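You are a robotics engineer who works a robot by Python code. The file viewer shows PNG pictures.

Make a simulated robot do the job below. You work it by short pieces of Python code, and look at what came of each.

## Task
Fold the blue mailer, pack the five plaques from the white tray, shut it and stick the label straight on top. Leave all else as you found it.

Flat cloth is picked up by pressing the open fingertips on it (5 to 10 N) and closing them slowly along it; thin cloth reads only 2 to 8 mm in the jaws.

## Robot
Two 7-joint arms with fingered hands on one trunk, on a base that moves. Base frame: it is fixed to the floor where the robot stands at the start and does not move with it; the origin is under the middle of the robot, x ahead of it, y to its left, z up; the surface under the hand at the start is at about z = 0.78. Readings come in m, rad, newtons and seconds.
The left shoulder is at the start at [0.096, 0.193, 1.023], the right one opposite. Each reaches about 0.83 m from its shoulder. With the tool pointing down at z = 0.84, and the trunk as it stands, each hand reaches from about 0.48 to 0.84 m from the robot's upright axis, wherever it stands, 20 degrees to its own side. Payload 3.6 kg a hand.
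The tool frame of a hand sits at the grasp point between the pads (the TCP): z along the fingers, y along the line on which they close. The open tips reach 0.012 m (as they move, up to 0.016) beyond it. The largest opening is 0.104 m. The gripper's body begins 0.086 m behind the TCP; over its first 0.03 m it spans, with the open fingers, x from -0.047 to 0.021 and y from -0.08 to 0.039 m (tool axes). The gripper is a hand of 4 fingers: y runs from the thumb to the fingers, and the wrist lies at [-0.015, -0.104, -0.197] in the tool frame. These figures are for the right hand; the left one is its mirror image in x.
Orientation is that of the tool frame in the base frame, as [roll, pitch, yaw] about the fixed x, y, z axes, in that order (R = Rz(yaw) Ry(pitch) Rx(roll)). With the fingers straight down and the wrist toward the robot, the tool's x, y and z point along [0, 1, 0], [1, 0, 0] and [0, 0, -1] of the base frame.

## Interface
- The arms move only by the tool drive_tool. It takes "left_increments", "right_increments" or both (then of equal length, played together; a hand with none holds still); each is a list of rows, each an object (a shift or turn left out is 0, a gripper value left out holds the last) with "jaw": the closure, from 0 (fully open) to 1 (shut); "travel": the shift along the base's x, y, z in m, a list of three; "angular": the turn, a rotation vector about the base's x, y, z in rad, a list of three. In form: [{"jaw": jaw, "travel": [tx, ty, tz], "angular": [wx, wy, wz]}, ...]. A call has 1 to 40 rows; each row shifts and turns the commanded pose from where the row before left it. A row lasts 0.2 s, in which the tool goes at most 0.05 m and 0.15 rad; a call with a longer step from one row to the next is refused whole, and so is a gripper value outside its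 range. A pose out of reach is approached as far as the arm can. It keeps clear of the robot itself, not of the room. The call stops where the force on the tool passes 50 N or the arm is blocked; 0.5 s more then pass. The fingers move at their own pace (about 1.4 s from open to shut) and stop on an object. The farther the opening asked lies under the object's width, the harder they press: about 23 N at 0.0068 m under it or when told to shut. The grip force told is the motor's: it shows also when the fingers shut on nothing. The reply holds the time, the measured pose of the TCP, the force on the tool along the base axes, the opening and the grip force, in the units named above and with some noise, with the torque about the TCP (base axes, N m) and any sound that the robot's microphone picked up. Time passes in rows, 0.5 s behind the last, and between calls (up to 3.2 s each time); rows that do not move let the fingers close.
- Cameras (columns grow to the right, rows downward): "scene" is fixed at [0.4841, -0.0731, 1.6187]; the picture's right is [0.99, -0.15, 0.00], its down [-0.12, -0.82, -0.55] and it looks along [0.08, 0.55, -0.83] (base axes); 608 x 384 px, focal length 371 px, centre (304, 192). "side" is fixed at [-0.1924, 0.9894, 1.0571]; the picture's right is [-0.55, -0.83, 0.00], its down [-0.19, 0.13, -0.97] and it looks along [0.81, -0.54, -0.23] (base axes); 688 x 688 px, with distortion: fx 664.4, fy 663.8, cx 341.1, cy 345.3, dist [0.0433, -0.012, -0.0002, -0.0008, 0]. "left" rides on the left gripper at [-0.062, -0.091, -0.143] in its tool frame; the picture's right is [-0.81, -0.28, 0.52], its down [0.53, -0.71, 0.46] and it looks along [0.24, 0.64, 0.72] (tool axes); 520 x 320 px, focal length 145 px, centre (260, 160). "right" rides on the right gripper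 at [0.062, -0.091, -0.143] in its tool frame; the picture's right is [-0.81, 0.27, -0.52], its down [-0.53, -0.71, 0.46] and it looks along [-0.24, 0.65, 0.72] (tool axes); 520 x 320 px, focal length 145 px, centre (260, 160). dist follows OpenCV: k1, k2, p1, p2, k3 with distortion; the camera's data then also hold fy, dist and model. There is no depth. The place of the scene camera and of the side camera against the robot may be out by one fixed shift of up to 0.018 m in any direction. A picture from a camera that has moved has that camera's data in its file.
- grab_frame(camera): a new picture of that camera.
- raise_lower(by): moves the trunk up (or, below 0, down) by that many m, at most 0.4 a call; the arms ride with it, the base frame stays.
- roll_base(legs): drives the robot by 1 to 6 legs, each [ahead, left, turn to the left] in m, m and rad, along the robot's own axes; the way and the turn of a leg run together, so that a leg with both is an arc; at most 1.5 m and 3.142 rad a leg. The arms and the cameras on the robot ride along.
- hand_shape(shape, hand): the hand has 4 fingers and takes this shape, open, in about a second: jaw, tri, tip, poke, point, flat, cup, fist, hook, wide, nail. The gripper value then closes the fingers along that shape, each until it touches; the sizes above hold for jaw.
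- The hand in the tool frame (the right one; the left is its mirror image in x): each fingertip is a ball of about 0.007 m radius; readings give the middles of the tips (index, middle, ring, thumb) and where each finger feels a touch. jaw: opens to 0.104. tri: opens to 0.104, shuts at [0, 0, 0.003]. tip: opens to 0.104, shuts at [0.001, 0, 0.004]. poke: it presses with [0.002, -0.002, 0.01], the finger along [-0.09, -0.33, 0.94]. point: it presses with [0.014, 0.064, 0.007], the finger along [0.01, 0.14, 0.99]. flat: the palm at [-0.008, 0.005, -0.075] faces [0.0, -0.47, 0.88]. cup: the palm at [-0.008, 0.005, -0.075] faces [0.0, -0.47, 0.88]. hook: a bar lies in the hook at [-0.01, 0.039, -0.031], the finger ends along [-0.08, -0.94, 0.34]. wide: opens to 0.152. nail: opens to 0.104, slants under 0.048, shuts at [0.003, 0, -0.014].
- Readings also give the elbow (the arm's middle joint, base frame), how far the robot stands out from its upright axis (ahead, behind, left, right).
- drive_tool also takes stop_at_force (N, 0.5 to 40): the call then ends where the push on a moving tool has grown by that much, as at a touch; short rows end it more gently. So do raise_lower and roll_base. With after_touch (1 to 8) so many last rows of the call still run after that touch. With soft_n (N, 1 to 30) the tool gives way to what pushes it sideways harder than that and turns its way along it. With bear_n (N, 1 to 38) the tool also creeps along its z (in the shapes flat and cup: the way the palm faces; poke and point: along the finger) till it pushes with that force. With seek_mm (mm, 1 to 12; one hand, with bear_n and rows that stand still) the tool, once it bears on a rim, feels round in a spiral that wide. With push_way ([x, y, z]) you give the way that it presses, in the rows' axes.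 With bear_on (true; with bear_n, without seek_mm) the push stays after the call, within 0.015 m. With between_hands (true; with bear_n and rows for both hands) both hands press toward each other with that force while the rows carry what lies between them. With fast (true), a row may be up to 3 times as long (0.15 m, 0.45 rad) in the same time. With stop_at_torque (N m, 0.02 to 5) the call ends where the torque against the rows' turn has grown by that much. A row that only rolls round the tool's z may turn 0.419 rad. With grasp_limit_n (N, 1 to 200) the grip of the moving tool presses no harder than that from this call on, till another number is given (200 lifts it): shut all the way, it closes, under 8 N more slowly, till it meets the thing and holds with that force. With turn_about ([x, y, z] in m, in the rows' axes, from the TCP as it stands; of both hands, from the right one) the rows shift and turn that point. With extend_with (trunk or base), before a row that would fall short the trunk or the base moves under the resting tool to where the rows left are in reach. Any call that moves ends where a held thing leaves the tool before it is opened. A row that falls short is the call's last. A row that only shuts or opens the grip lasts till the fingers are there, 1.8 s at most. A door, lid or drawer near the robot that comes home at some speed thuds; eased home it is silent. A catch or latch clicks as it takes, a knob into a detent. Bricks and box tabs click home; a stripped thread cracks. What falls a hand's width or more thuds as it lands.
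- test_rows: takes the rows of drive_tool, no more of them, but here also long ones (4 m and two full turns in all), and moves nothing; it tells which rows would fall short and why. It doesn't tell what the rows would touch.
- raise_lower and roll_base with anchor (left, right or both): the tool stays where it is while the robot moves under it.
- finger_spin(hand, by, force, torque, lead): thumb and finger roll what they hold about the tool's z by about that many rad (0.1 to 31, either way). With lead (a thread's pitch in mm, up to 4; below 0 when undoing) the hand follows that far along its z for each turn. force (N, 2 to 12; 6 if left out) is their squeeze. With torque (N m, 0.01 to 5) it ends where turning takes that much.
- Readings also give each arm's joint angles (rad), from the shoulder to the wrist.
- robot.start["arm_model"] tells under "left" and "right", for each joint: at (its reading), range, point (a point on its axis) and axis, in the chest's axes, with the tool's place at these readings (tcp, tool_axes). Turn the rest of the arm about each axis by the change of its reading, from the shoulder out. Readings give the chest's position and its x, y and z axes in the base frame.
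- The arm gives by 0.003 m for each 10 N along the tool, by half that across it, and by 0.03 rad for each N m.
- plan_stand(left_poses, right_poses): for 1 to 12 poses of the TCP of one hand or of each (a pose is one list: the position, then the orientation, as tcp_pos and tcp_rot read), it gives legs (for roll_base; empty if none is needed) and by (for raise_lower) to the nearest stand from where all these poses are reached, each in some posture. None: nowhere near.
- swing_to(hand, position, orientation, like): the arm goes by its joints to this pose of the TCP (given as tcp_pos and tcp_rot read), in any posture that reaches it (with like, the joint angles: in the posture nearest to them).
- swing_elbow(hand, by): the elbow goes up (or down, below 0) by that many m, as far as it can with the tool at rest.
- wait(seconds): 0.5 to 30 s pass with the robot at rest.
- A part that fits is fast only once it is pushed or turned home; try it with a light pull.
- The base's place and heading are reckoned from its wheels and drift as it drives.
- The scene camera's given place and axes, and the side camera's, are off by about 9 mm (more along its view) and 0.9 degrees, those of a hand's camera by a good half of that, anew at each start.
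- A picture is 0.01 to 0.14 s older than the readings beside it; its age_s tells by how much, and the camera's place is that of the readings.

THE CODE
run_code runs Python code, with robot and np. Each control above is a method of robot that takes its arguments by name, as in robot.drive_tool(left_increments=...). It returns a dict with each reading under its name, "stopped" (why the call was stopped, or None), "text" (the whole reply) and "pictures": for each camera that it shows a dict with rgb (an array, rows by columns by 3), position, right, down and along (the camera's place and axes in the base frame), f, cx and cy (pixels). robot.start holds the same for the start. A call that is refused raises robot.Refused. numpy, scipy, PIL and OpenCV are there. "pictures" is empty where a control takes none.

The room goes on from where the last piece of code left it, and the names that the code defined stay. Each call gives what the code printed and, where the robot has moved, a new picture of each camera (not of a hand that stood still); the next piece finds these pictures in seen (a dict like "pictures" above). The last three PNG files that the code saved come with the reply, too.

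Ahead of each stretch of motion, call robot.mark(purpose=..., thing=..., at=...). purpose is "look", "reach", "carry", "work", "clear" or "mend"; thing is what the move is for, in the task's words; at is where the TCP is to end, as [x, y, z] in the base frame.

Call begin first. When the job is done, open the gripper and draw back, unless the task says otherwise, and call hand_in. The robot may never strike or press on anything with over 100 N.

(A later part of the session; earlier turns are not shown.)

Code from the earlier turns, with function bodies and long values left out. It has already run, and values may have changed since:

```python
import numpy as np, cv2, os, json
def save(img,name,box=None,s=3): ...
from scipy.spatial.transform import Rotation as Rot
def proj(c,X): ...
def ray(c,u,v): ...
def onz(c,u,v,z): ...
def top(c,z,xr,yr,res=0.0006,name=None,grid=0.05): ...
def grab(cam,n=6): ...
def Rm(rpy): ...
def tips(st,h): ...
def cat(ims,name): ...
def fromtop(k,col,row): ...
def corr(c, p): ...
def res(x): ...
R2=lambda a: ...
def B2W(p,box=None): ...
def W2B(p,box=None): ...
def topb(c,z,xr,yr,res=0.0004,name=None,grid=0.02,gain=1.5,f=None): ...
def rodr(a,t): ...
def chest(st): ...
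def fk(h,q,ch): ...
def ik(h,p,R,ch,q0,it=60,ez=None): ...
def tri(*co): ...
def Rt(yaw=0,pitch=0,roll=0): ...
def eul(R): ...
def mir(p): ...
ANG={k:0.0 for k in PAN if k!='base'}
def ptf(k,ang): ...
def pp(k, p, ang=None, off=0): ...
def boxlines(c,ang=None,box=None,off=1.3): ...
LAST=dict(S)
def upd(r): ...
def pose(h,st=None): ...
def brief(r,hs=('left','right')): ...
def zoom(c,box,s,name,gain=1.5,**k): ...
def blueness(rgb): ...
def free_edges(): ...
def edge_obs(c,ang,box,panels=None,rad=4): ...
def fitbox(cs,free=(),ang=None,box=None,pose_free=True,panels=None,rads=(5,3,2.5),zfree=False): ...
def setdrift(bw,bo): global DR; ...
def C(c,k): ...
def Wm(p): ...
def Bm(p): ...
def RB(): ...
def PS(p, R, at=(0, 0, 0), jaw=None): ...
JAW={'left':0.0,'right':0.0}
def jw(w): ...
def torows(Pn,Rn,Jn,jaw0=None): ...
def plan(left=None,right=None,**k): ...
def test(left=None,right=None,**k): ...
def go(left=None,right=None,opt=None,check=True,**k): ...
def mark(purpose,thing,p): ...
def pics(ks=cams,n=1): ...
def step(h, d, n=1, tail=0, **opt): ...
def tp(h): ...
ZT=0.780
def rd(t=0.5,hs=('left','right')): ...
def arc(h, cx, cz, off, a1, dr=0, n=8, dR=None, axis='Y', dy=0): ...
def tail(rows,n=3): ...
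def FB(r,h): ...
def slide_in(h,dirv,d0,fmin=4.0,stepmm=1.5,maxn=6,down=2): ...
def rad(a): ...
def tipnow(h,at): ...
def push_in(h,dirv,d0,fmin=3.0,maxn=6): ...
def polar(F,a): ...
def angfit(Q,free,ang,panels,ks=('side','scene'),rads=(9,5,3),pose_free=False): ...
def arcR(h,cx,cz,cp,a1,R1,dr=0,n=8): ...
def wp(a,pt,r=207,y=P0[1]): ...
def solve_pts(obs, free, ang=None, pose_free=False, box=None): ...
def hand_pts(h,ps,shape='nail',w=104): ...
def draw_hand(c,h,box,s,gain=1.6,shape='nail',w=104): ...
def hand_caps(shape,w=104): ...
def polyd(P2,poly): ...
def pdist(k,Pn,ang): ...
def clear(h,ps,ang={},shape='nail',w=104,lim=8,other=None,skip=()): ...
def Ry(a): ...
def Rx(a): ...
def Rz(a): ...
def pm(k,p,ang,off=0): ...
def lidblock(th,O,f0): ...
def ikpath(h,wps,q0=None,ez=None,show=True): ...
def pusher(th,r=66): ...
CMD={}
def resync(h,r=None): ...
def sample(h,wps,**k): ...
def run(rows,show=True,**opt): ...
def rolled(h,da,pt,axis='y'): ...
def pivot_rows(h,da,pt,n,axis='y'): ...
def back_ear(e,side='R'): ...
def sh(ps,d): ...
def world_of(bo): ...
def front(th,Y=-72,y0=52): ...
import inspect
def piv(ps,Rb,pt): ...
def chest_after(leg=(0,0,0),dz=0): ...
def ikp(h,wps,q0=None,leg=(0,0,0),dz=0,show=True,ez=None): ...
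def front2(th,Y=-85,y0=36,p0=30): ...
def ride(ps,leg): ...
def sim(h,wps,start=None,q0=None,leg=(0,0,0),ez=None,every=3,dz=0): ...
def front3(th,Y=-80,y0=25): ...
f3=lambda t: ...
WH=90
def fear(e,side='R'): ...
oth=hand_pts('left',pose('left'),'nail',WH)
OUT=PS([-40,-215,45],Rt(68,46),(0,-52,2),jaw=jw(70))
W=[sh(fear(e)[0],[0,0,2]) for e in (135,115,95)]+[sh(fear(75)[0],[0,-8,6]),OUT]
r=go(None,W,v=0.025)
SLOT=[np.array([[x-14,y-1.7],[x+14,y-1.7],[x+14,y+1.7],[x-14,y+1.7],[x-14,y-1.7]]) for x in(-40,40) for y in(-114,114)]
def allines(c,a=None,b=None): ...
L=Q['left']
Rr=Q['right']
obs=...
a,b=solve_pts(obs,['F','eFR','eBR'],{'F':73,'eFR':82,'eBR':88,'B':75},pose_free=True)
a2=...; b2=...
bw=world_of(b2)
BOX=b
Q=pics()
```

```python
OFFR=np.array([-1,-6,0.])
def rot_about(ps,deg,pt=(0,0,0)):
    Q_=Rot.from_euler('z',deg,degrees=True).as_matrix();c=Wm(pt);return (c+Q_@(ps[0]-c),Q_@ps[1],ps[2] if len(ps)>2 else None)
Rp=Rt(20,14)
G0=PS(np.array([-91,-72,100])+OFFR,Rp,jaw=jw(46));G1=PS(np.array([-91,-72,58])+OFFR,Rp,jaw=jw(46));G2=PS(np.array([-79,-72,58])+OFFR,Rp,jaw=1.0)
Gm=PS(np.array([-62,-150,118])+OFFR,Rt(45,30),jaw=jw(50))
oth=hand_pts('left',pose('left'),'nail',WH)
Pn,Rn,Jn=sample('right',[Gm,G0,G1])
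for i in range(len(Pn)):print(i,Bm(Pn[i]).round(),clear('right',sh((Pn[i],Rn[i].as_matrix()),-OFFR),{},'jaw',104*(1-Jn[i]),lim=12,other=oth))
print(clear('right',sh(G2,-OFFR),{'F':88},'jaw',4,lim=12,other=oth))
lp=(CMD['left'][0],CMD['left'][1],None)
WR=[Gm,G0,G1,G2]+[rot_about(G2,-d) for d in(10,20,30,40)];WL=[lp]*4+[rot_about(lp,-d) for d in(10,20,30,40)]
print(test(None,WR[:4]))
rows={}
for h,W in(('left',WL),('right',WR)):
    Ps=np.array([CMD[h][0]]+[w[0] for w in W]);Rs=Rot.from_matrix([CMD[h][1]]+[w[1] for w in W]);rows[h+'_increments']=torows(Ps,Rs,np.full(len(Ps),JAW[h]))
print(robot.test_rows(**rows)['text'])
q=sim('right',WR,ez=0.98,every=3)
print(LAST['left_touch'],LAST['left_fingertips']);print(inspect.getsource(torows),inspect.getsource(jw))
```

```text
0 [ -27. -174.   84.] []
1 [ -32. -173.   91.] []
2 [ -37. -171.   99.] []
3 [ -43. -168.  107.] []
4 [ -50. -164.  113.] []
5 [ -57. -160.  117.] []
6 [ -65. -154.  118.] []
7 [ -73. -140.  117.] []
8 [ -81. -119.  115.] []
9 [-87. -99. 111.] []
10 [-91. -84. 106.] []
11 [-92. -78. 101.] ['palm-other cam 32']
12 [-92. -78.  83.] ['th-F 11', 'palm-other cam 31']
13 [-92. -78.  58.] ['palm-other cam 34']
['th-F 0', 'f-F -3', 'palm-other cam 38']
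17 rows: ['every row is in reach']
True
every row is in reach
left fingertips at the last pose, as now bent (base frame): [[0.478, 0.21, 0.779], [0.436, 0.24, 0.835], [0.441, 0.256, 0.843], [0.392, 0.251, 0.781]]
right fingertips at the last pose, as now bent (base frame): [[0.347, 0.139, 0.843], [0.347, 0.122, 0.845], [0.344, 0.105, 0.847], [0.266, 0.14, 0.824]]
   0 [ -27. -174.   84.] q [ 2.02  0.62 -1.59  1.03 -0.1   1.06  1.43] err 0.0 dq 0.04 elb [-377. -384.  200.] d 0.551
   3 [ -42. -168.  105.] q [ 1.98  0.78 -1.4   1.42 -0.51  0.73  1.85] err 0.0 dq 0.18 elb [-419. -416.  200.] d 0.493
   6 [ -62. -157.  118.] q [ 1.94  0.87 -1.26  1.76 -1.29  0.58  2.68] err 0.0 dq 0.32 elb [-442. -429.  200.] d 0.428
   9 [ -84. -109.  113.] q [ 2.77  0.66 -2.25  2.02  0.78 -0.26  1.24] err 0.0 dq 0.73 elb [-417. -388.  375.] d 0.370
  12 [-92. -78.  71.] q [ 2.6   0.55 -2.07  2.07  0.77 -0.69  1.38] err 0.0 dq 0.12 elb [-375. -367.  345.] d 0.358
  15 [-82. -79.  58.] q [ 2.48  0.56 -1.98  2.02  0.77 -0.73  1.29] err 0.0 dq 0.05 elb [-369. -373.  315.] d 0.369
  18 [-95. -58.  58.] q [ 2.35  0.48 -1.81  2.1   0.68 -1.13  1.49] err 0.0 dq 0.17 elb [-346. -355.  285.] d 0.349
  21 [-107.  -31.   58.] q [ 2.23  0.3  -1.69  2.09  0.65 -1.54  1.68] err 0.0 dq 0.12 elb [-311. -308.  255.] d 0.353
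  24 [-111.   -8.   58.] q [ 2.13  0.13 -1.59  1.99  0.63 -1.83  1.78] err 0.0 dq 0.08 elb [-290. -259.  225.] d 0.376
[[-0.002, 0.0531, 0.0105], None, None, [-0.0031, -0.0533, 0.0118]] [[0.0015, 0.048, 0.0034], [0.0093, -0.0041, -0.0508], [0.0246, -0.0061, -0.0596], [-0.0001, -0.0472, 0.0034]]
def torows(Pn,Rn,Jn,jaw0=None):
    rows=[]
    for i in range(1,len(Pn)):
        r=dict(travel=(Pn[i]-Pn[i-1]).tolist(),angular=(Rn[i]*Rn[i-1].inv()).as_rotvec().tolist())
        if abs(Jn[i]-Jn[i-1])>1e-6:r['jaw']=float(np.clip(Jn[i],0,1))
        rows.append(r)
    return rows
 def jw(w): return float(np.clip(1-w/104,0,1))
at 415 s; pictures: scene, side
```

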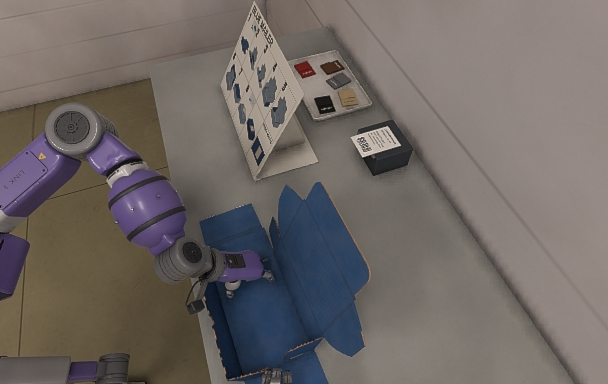

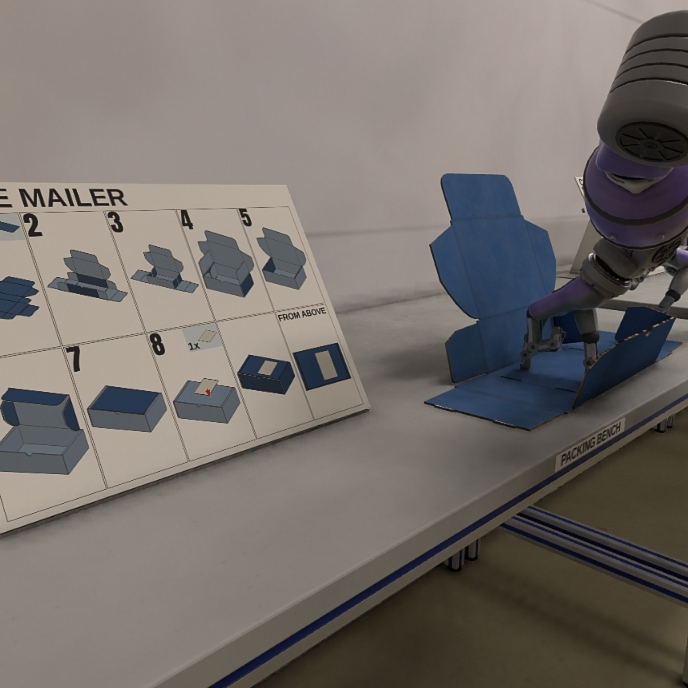

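```python
Gm=PS(np.array([-66,-150,126])+OFFR,Rt(34,42),jaw=jw(50));G0=PS(np.array([-93,-76,102])+OFFR,Rt(20,18),jaw=jw(48));G1=PS(np.array([-92,-74,58])+OFFR,Rp,jaw=jw(48));G2=PS(np.array([-80,-74,58])+OFFR,Rp,jaw=1.0)
Pn,Rn,Jn=sample('right',[Gm,G0,G1])
print([clear('right',sh((Pn[i],Rn[i].as_matrix()),-OFFR),{},'jaw',104*(1-Jn[i]),lim=10) for i in range(len(Pn))])
mark('reach','front wall of the mailer',G2)
r=go(None,[Gm,G0,G1],w=0.09)
print(tp('right'),r['right_joint angles'])
r=run(tail(plan(None,[G2],n=6),3),grasp_limit_n=10)
print(tp('right'),r.get('right_touch'))
Q=pics()
a={**ANG,'F':87}
zoom(Q['left'],(100,0,520,320),2.5,'a.png',1.5,lines=allines(Q['left'],a))
zoom(Q['side'],(420,250,688,480),4,'b.png',1.5,lines=allines(Q['side'],a))
```

```text
[[], [], [], [], [], [], [], [], [], [], [], [], [], [], []]
16 rows: ['every row is in reach']
t 419.3 stopped: None
   left [-2.9 61.1 13.9] F [-2.6  0.3 15.2] w 0.0894 ff 0.8 elb [-190.  328.  337.] touch [0, 3] bear
   right [-94.6 -78.   57.5] F [-0.4 -1.1  0.2] w 0.0484 ff 0.0 elb [-373. -367.  342.] touch [] 
[[ -67.5  -61.8   61.7]
 [ -61.4  -77.7   61.5]
 [ -55.6  -93.7   65.1]
 [-122.8  -88.1   46.4]] [2.588, 0.541, -2.105, 2.077, 0.696, -0.681, 1.438]
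t 421.6 stopped: None
   left [-2.9 61.1 13.9] F [-2.  -0.1 15.7] w 0.0894 ff 1.0 elb [-190.  328.  337.] touch [0, 3] bear
   right [-82.8 -80.2  58.7] F [-0.3 -0.4 -0. ] w 0.0031 ff 5.7 elb [-369. -360.  343.] touch [0, 3] 
[[ -79.1  -73.2   54.9]
 [ -73.4  -89.1   55.7]
 [ -69.6 -105.1   59.4]
 [ -95.6  -84.7   52.8]] [[0.0077, 0.0004, 0.0053], None, None, [-0.0011, -0.008, 0.0031]]
at 422 s; pictures: scene, right, side, a.png, b.png
```

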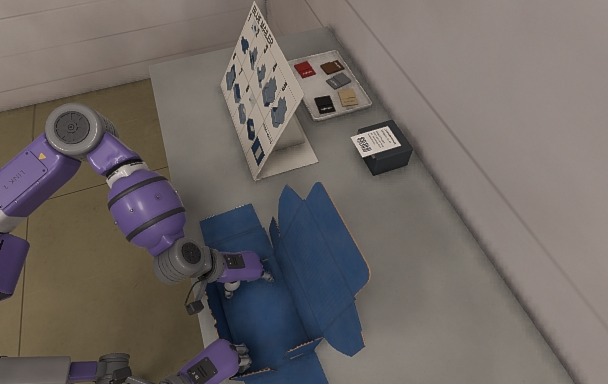

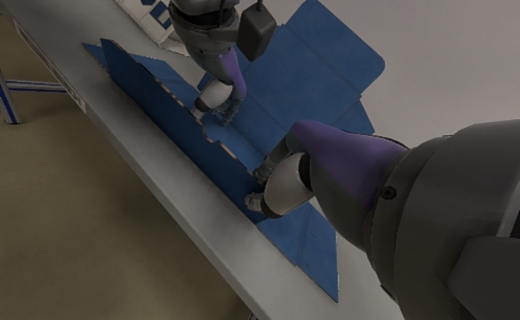

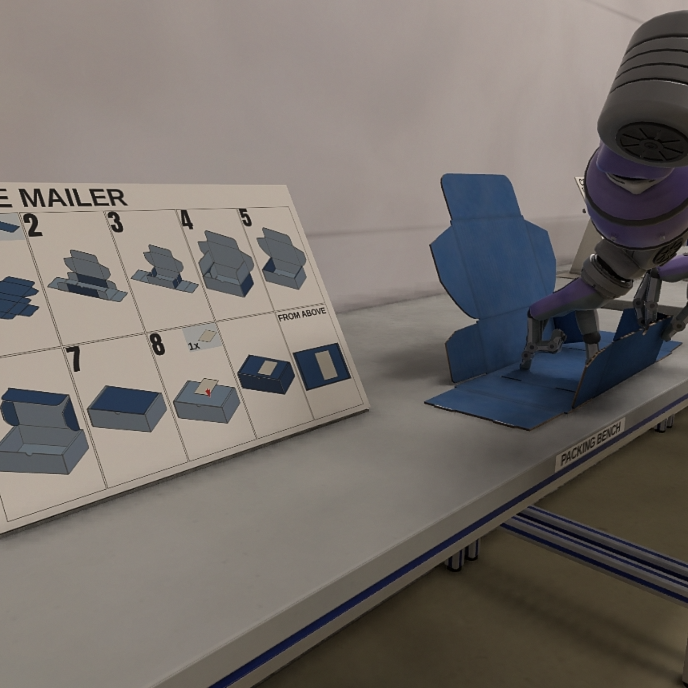

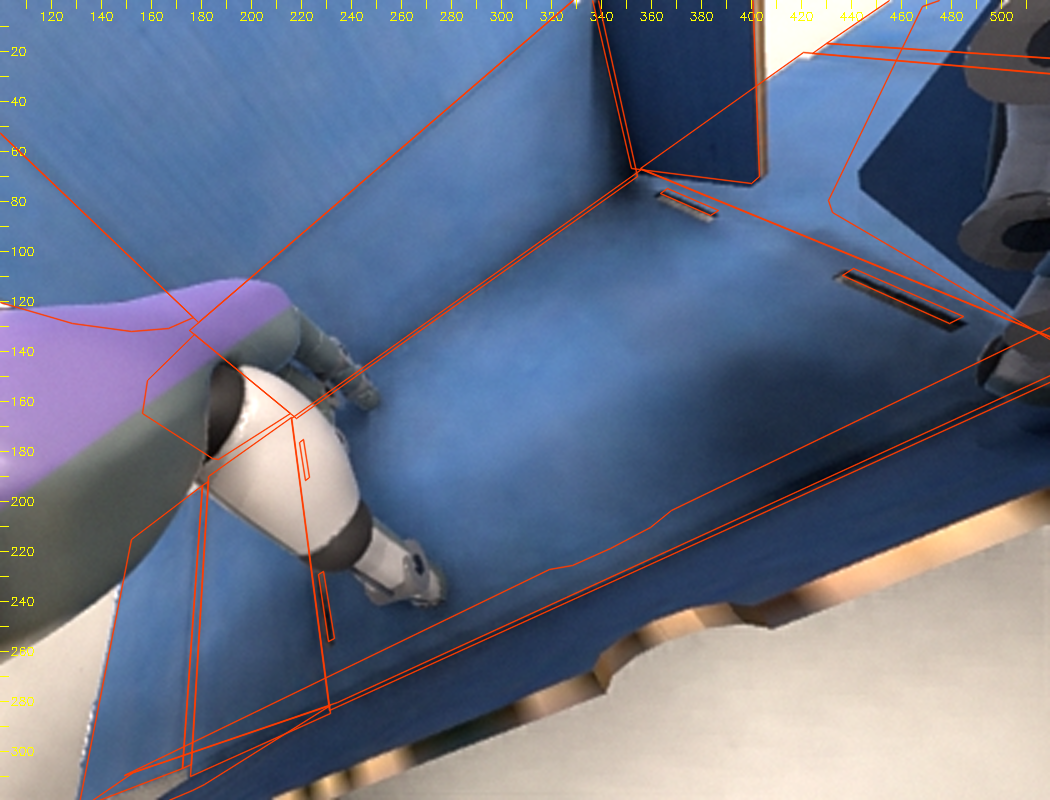

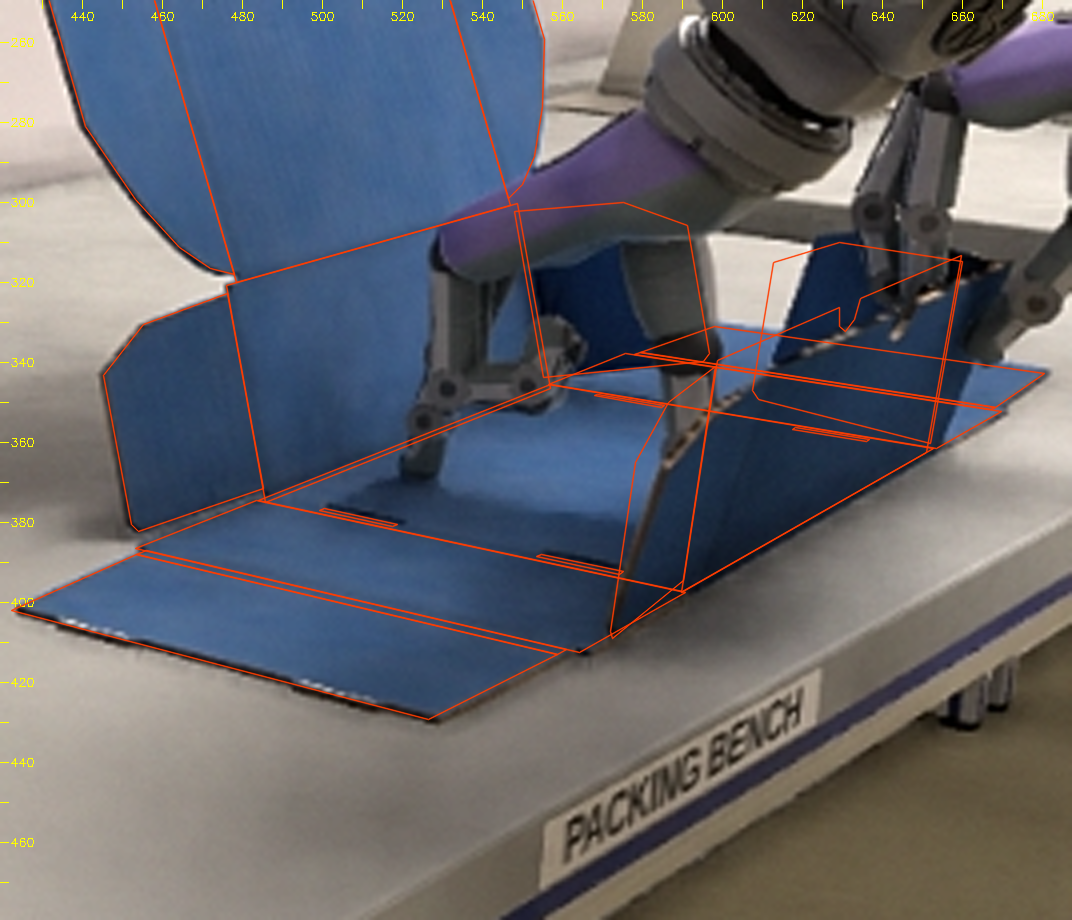

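```python
def turn_rows(deg,n,hs=('left','right'),pt=(0,0,0),shift=(0,0,0)):
    s=np.linspace(0,1,n+1);s=0.5*s+0.5*(3*s**2-2*s**3);rows={};d=RB()@np.array(shift,float)/1000
    for h in hs:
        ps=pose(h);W=[rot_about(ps,deg*t,pt) for t in s]
        rows[h+'_increments']=torows(np.array([w[0]+d*t for w,t in zip(W,s)]),Rot.from_matrix([w[1] for w in W]),np.zeros(n+1))
    return rows
def both(dl,dr,n):
    return {h+'_increments':[dict(travel=(RB()@np.array(d,float)/1000/n).tolist()) for i in range(n)] for h,d in(('left',dl),('right',dr))}
mark('work','turn the mailer blank so its right side overhangs',rot_about(pose('right'),-40))
r=run(tail(both([0,0,3.5],[8,0,0.5],3),2))
r=run(tail(turn_rows(-40,18),2),grasp_limit_n=14)
BOX0=BOX;BOX=dict(c=BOX['c'].copy(),yaw=BOX['yaw']-np.radians(40))
resync('left');resync('right');print(tp('left'),tp('right'))
Q=pics(n=2)
a={**ANG,'F':87}
zoom(Q['left'],(100,0,520,320),2.5,'a.png',1.5,lines=allines(Q['left'],a))
zoom(Q['side'],(370,160,688,480),3,'b.png',1.5,lines=allines(Q['side'],a))
zoom(Q['scene'],(150,170,400,384),4,'c.png',1.4,lines=allines(Q['scene'],a))
```

```text
t 422.7 stopped: None
   left [-1.  62.6 11.5] F [-0.8 -0.1  9.6] w 0.0897 ff 0.0 elb [-188.  327.  337.] touch [0, 3] 
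   right [-74.8 -80.3  60.5] F [-1.7 -1.   1.4] w 0.0 ff 10.0 elb [-366. -356.  340.] touch [0, 3] 
t 427.2 stopped: None
   left [40.6 49.9 13.4] F [-0.2  4.  11.4] w 0.0873 ff 1.1 elb [-191.  339.  325.] touch [0, 3] 
   right [-108.8  -12.5   60.1] F [-1.7 -2.1  0.6] w 0.0 ff 14.1 elb [-296. -239.  341.] touch [0, 1, 3] 
[[ 45.7  66.1   9.3]
 [ -4.7  73.8  66. ]
 [ -6.6  89.4  75. ]
 [-50.3  65.3   9.3]] [[ -73.7  -74.    56.7]
 [ -70.8  -88.2   58. ]
 [ -65.1 -106.4   59.7]
 [ -84.6  -84.    54.1]]
at 427 s; pictures: scene, right, left, side, a.png, b.png, c.png
```

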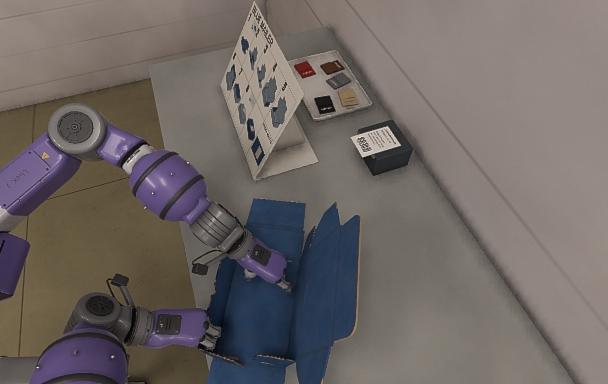

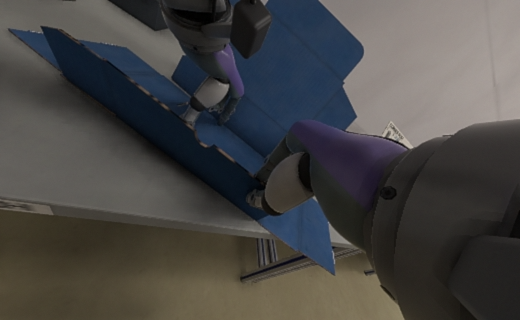

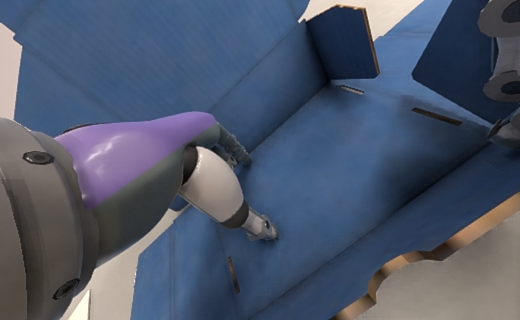

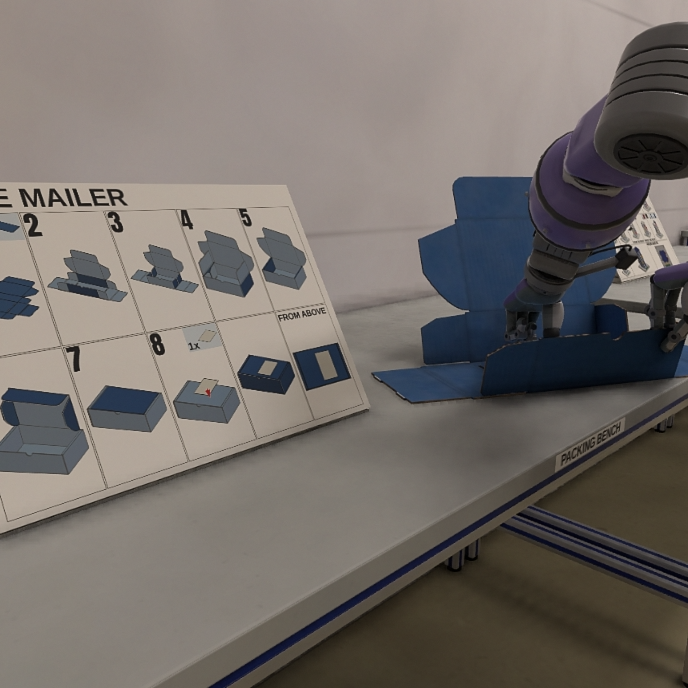

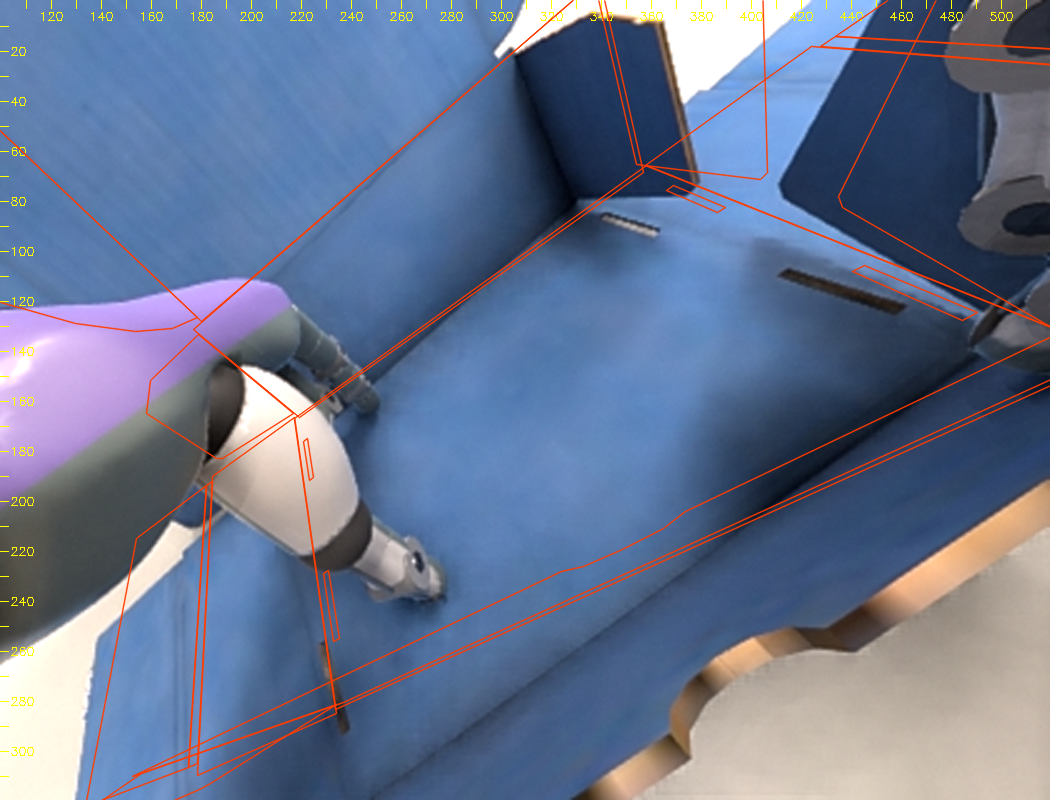

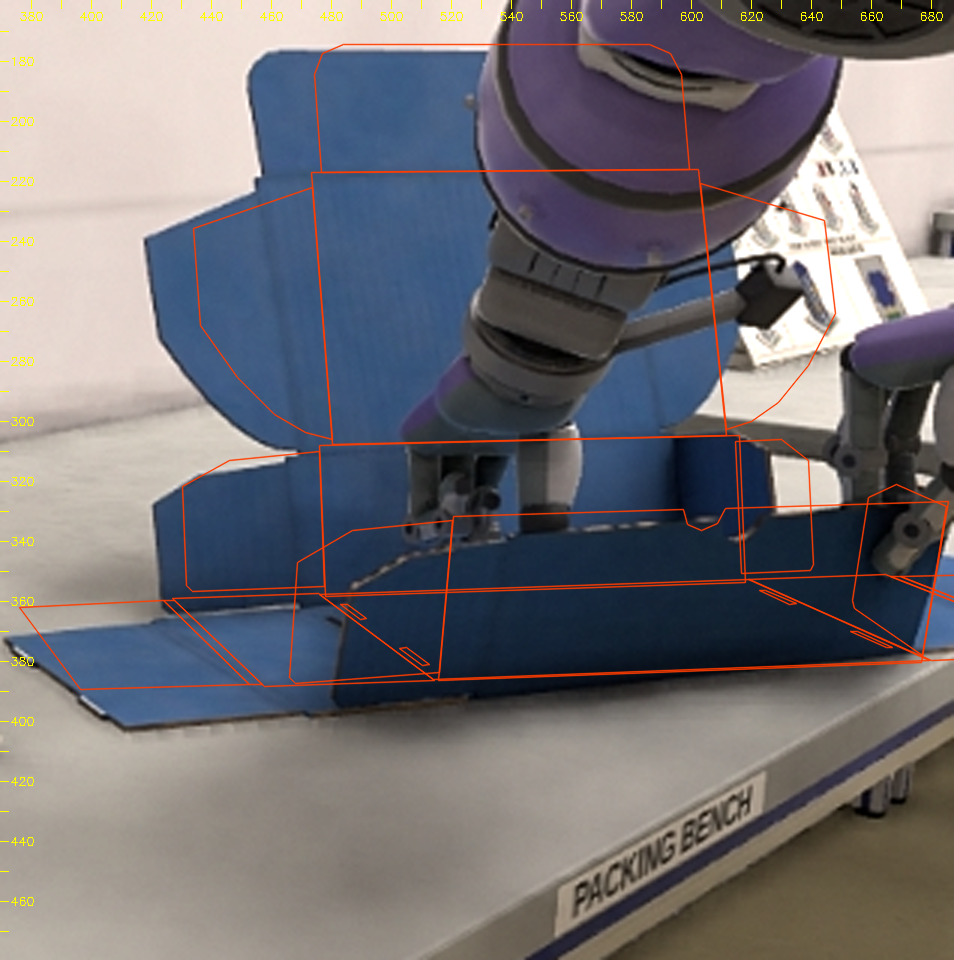

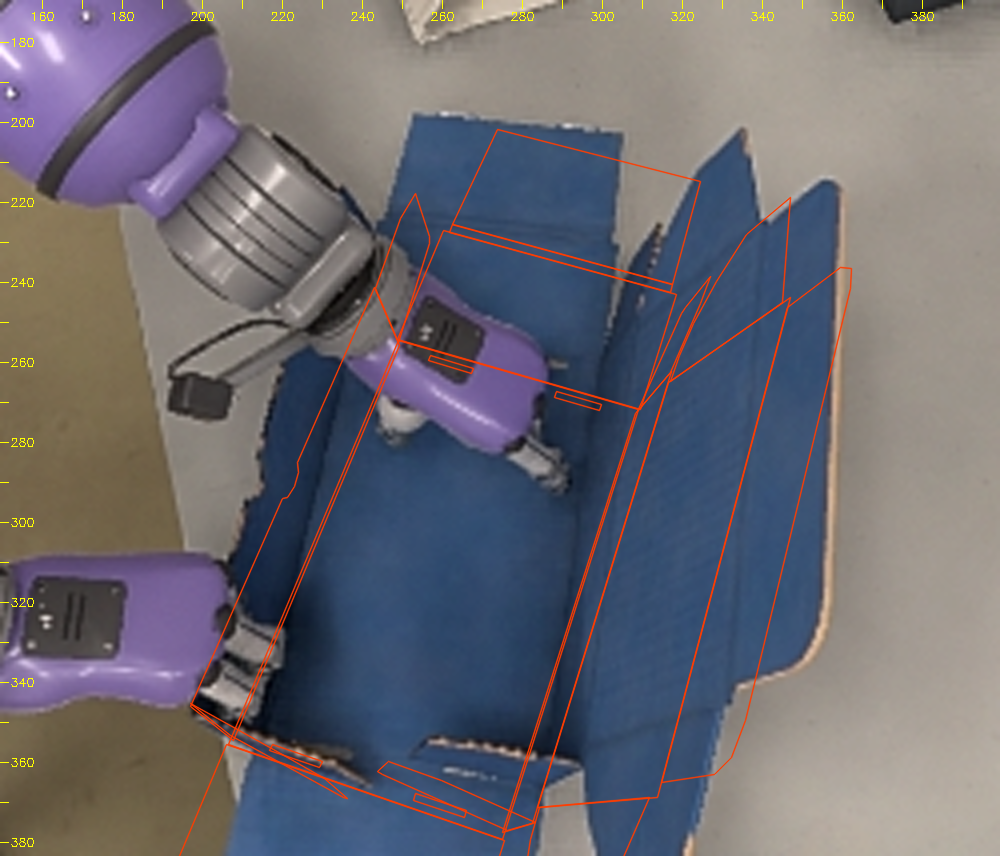

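```python
def zp(x,y,o,s): return (o[0]+(x+.5)/s-.5,o[1]+(y+.5)/s-.5)
L=Q['left'];z=lambda x,y:zp(x,y,(100,0),2.5)
obs=[(L,'base',(54,-114),z(602,216)),(L,'base',(26,-114),z(658,234)),(L,'base',(-26,-114),z(783,272)),(L,'base',(-54,-114),z(903,310)),(L,'base',(-54,114),z(346,733)),(L,'base',(-26,114),z(324,643)),
 (L,'eFR',(-81.5,-188),z(780,187)),(L,'F',(-153,10),z(690,757)),(L,'F',(-153,-10),z(858,651)),(L,'eBR',(82,-188),z(697,188)),(L,'eBR',(136,-189),z(661,22)),(L,'B',(155,-116.5),z(512,50))]
a,b=solve_pts(obs,['F','eFR','eBR','B'],{'F':78},pose_free=True)
BOX=b;ANG.update({k:float(a[k]) for k in a})
a2,b2=fitbox([Q['side'],Q['scene']],free=['B','lid','F','eFL','eBL'],ang=a,panels=['base','sL','iL','tL','sR','B','lid','wL','wR','tuck','eBL','F','eFL'],rads=(5,4,3))
a3,b3=fitbox([Q['right']],free=['F'],ang=a,panels=['sR','iR','tR','F','eFL','iL','lid','wR','tuck'],rads=(8,5,3),zfree=True)
print(tp('left'),tp('right'))
# table edge from old frame
def tedge(Y): 
    p=B2W(np.array([[-0.135+0.055*Y/1000,Y/1000,ZT]]),BOX0);return p
E=np.array([tedge(Y)[0] for Y in np.linspace(-450,450,31)]);print(Bm(E[[5,8,11,14,17]]).round())
for k,box,s,nm in(('right',(0,100,400,320),2.6,'a.png'),('scene',(150,170,400,384),4,'c.png')):
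    zoom(Q[k],box,s,nm,1.5,lines=allines(Q[k])+[proj(Q[k],E)])
```

```text
{'F': 78.4, 'eFR': 80.9, 'eBR': 92.5, 'B': 72.8} [-3.2 16.1 10.3] res [ 1.8  0.1 -0.4 -0.7  2.9  0.9 -2.4 -0.8  1.2 -1.2  1.1  2.8 -0.1 -0.1
  4.1 -1.1 -4.   2.1 -0.2  0.2 -0.2 -0.5 -1.1 -3. ]
fit n [117, 142] rms 0.73 dxy,yaw,z [ 1.48 -1.74 -0.19  0.  ] {'B': np.float64(72.5), 'lid': np.float64(-6.4), 'F': np.float64(79.0), 'eFL': np.float64(-2.8), 'eBL': np.float64(-4.8)}
fit n [101] rms 0.80 dxy,yaw,z [ 1.1   2.4  -0.39 -0.56] {'F': np.float64(78.4)}
[[ 64.1  42.2   9.3]
 [ 15.8  58.7  66. ]
 [ 16.8  74.4  75. ]
 [-30.5  58.6   9.3]] [[ -78.5  -74.2   56.7]
 [ -78.2  -88.8   58. ]
 [ -75.8 -107.7   59.7]
 [ -91.   -82.2   54.1]]
[[  24. -350.   -0.]
 [ -16. -270.   -0.]
 [ -56. -189.   -0.]
 [ -97. -108.   -0.]
 [-137.  -28.   -0.]]
at 427 s; pictures: a.png, c.png
```

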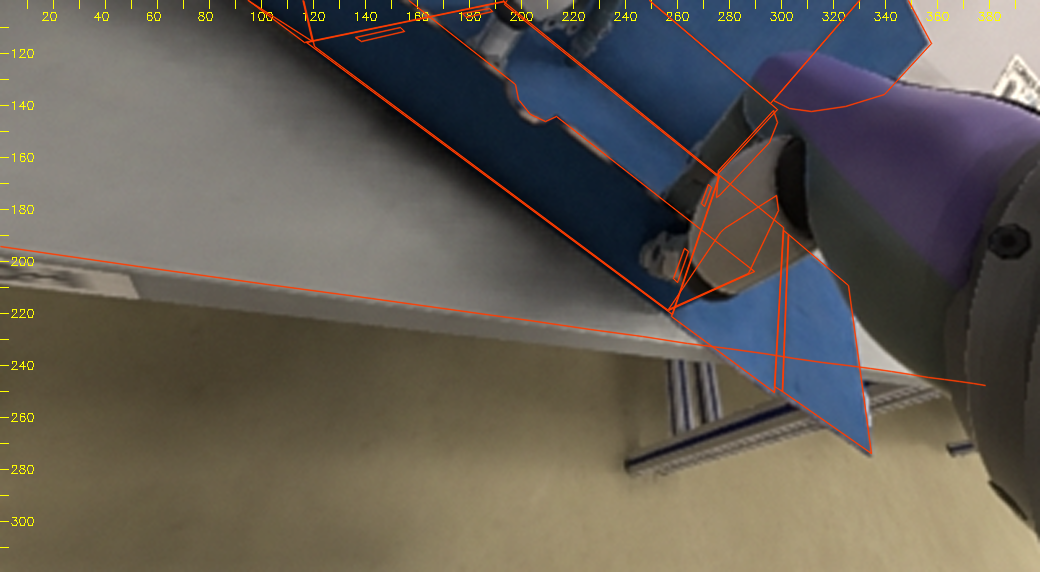

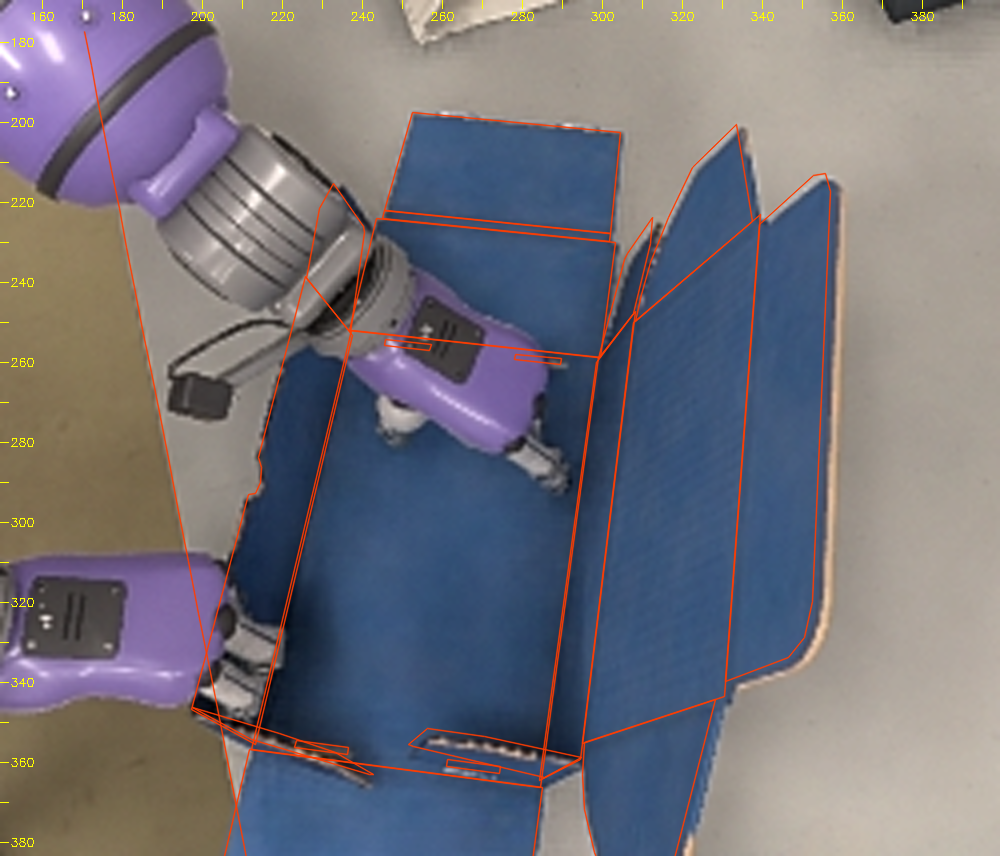

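```python
def chain(s,ph,side): return {'s'+side:s,'t'+side:ph/2,'i'+side:ph/2}
def stageA(s,ph,side='R',X=-44,w=46):
    sg=-1 if side=='R' else 1;ang=chain(s,ph,side);ab=s+ph
    ri=np.interp(ab,[0,20,45,90,200],[63,60,57,56,55]);off=np.interp(ab,[0,20,40,55],[-24,-18,-11,-8.8])
    p=pm('i'+side,[X,sg*(204+ri)],ang,off)
    R=Rt(-sg*np.interp(ab,[0,90,200],[78,74,70]),np.interp(ab,[0,60,110,200],[50,50,42,26]))
    return PS(p,R,(0,-(w/2+7.5),2.5),jaw=jw(w)),ang,p,w
def stageB(s,ph,side='R',X=-8,yaw=90):
    sg=-1 if side=='R' else 1;ang=chain(s,ph,side);ab=s+ph
    ri=np.interp(ab,[90,190,270],[60,53,46]);f=pm('i'+side,[X,sg*(204+ri)],ang,-8.4)
    t=pm('s'+side,[X,sg*(119.5+34)],chain(90,0,side),-8.4)
    if ab<190:
        w=np.interp(ab,[90,150,190],[60,76,68]);pit=np.interp(ab,[90,150,190],[50,46,37])
        if ab>=189:pass
    if ab>=190:
        d=f-t;w=np.hypot(d[1],d[2])-14.6;pit=np.degrees(np.arctan2(d[2],abs(d[1])))
    R=Rt(-sg*yaw,pit)
    return PS(f,R,(0,w/2+7,3.5),jaw=jw(w)),ang,f,w,pit
SA=[(0,0),(10,0),(20,1),(35,2),(50,3),(70,4),(88,8),(92,30),(92,55),(91,80),(90,100),(90,112)]
SB=[(45,45),(65,62),(80,80),(90,100),(90,120),(90,140),(90,160),(90,172),(90,180)]
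oth=hand_pts('left',pose('left'),'nail',WH);AW={'F':82,'eFR':90,'eBR':90}
for s,ph in SA:
    ps,ang,p,w=stageA(s,ph);print(s,ph,p.round(),clear('right',ps,{**AW,**ang},'jaw',w,lim=8,other=oth))
for s,ph in SB:
    ps,ang,p,w,pit=stageB(s,ph);print(s,ph,p.round(),'w %.0f pit %.0f'%(w,pit),clear('right',ps,{**AW,**ang},'jaw',w,lim=8,other=oth))
WA0=[PS([-88,-84,104],Rt(16,20),jaw=jw(46)),PS([-88,-190,100],Rt(45,38)),PS([-60,-280,42],Rt(74,50)),sh(stageA(0,0)[0],[-6,-28,2])]
W=WA0+[stageA(*x)[0] for x in SA]
q=sim('right',W,ez=None,every=3);print(test(None,W))
q2=sim('right',[stageB(*x)[0] for x in SB],start=W[-1][:2],q0=q,every=2)
print(test(None,W+[stageA(70,70)[0]]+[stageB(*x)[0] for x in SB]))
```

```text
0 0 [ -44. -267.  -23.] ['th-iR -1', 'th-table -29']
10 0 [ -44. -267.    6.] ['th-iR 1', 'th-table -1']
20 1 [ -44. -261.   35.] ['th-iR 2']
35 2 [ -44. -242.   75.] ['th-iR 2']
50 3 [ -44. -215.  106.] ['th-iR -0']
70 4 [ -44. -172.  133.] ['th-iR -0']
88 8 [ -44. -125.  142.] ['th-iR 0']
92 30 [-44. -93. 137.] ['th-iR 0']
92 55 [-44. -72. 123.] ['th-iR 1', 'f-other cam 40']
91 80 [-44. -61. 102.] ['th-iR 1', 'f-other cam 33']
90 100 [-44. -59.  83.] ['th-iR 1', 'f-other cam 32']
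90 112 [-44. -60.  71.] ['th-iR 1', 'palm-other cam 31']
45 45 [  -8. -186.  122.] w 60 pit 50 ['f-iR 0']
65 62 [  -8. -124.  129.] w 70 pit 48 ['f-iR 1']
80 80 [ -8. -81. 111.] w 74 pit 44 ['f-iR 1']
90 100 [ -8. -61.  83.] w 67 pit 35 ['th-eFR 3', 'th-sR -0', 'f-iR 0']
90 120 [ -8. -66.  64.] w 54 pit 25 ['th-eFR 3', 'th-sR -0', 'f-iR 0']
90 140 [ -8. -76.  49.] w 40 pit 15 ['th-eFR 2', 'th-sR -1', 'f-iR 0']
90 160 [ -8. -89.  39.] w 24 pit 5 ['th-eFR 2', 'th-sR -1', 'f-iR 0']
90 172 [ -8. -99.  35.] w 15 pit -0 ['th-eFR 2', 'th-sR -1', 'th-tR 6', 'f-iR 0']
90 180 [  -8. -105.   34.] w 8 pit -4 ['th-eFR 2', 'f-eFR 3', 'f-eBR 3', 'th-sR -1', 'f-sR 6', 'th-tR 5', 'th-iR 5', 'f-iR 0']
   0 [-81. -79.  60.] q [ 2.52  0.07 -1.92  1.99  0.91 -1.52  2.08] err 0.0 dq 0.00 elb [-131. -369.  339.] d 0.376
   3 [-85. -81.  93.] q [ 2.59  0.11 -1.89  2.06  0.89 -1.52  2.05] err 0.0 dq 0.03 elb [-136. -381.  360.] d 0.358
   6 [-90. -91. 104.] q [ 2.62  0.18 -1.93  2.21  0.74 -1.49  2.07] err 0.0 dq 0.10 elb [-135. -405.  367.] d 0.323
   9 [ -93. -143.  102.] q [ 2.64  0.46 -2.12  2.47  0.29 -1.35  2.06] err 0.0 dq 0.17 elb [-135. -493.  358.] d 0.253
  10 [ -92. -165.  101.] q [ 2.54  0.63 -2.11  2.48  0.13 -1.22  1.92] err 16.0 dq 0.17 elb [-139. -544.  325.] d 0.250
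  11 [ -89. -185.  100.] q [ 2.4   0.84 -2.05  2.48 -0.03 -1.02  1.77] err 23.9 dq 0.21 elb [-158. -601.  282.] d 0.250
  12 [ -84. -204.   98.] q [ 2.3   1.03 -1.99  2.48 -0.15 -0.79  1.7 ] err 17.1 dq 0.23 elb [-191. -647.  257.] d 0.250
  15 [ -66. -265.   68.] q [ 1.79  1.35 -1.58  2.26 -1.73 -0.15  2.97] err 0.0 dq 1.12 elb [-275. -711.  211.] d 0.309
  16 [ -62. -277.   52.] q [ 2.54  1.19 -2.54  2.21 -1.71 -0.52  2.97] err 32.5 dq 0.96 elb [-235. -687.  271.] d 0.323
  17 [ -57. -280.   28.] q [ 2.44  1.12 -2.54  2.13 -1.78 -0.63  2.97] err 56.5 dq 0.11 elb [-216. -673.  262.] d 0.342
  18 [ -44. -273.    3.] q [ 2.36  1.02 -2.54  2.04 -1.79 -0.71  2.97] err 68.0 dq 0.10 elb [-194. -651.  255.] d 0.365
  19 [ -40. -250.   10.] q [ 2.39  0.95 -2.54  2.03 -1.73 -0.72  2.97] err 57.1 dq 0.07 elb [-181. -636.  262.] d 0.368
  20 [ -40. -248.   46.] q [ 2.5   1.   -2.54  2.11 -1.68 -0.64  2.97] err 57.7 dq 0.11 elb [-192. -647.  281.] d 0.348
  21 [ -40. -238.   77.] q [ 2.59  1.   -2.54  2.15 -1.6  -0.59  2.97] err 53.6 dq 0.10 elb [-196. -648.  297.] d 0.336
  22 [ -40. -222.  104.] q [ 2.68  0.97 -2.54  2.18 -1.52 -0.56  2.97] err 46.6 dq 0.09 elb [-196. -642.  316.] d 0.329
  23 [ -40. -202.  128.] q [ 2.15  1.12 -1.77  2.17 -1.57 -0.13  2.97] err 31.8 dq 0.77 elb [-210. -666.  236.] d 0.332
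  24 [ -39. -178.  146.] q [ 1.76  1.04 -1.22  2.1  -1.22  0.17  2.58] err 0.0 dq 0.55 elb [-206. -652.  181.] d 0.351
  27 [-38. -97. 165.] q [ 2.66  0.69 -2.17  2.03 -0.88 -0.27  2.68] err 0.0 dq 0.16 elb [-153. -562.  348.] d 0.366
  30 [-36. -40. 126.] q [ 2.78  0.33 -2.33  1.89 -0.58 -0.31  2.68] err 0.0 dq 0.10 elb [-148. -461.  397.] d 0.400
  32 [-35. -36.  86.] q [ 2.77  0.22 -2.4   1.83 -0.51 -0.29  2.68] err 0.0 dq 0.05 elb [-148. -427.  398.] d 0.412
32 rows: ['right hand would fall short: row 10, 11, 12 (row 10: joint 4 at its end (1 is at the shoulder); short by 0.009 m and 0.035 rad; another posture of the arm reaches the last pose; with extend_with the robot looks for a place from which the rows are in reach)']
False
   0 [-35. -36.  86.] q [ 2.77  0.22 -2.4   1.83 -0.51 -0.29  2.68] err 0.0 dq 0.00 elb [-148. -427.  398.] d 0.412
   2 [ -23. -123.   88.] q [ 2.53  0.7  -2.16  1.93 -0.91 -0.07  2.63] err 0.0 dq 0.25 elb [-145. -563.  317.] d 0.390
   4 [ -13. -185.   91.] q [ 1.87  0.97 -1.37  1.87 -0.85  0.39  2.19] err 0.0 dq 0.33 elb [-186. -633.  190.] d 0.403
   6 [  -8. -211.   95.] q [ 1.6   0.95 -1.06  1.74 -0.58  0.65  1.81] err 0.0 dq 0.16 elb [-203. -635.  148.] d 0.433
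   8 [  -8. -172.  100.] q [ 1.64  0.84 -1.09  1.68 -0.6   0.64  1.82] err 0.0 dq 0.08 elb [-183. -607.  142.] d 0.444
  10 [  -8. -110.   79.] q [ 1.79  0.7  -1.28  1.62 -0.75  0.53  1.97] err 0.0 dq 0.10 elb [-152. -562.  154.] d 0.457
  12 [ -8. -97.  57.] q [ 2.    0.63 -1.52  1.59 -0.9   0.51  2.22] err 0.0 dq 0.12 elb [-132. -539.  199.] d 0.463
  14 [  -8. -100.   48.] q [ 2.19  0.57 -1.7   1.56 -1.01  0.57  2.43] err 0.0 dq 0.10 elb [-121. -519.  241.] d 0.467
  16 [  -8. -106.   42.] q [ 2.3   0.49 -1.81  1.52 -1.07  0.66  2.57] err 0.0 dq 0.06 elb [-117. -496.  272.] d 0.475
  18 [  -8. -113.   39.] q [ 2.38  0.41 -1.88  1.47 -1.09  0.76  2.65] err 0.0 dq 0.05 elb [-115. -473.  292.] d 0.484
  19 [  -8. -116.   38.] q [ 2.4   0.38 -1.9   1.45 -1.1   0.81  2.67] err 0.0 dq 0.05 elb [-115. -463.  300.] d 0.489
51 rows: ['right hand would fall short: row 9, 10, 11, 12, 13, 14, 15, 16, 17, 18, 19 (row 9: joint 4 at its end (1 is at the shoulder); short by 0.017 m and 0.07 rad; another posture of the arm reaches the last pose; with extend_with the robot looks for a place from which the rows are in reach)']
False
at 427 s; pictures: scene, side
```

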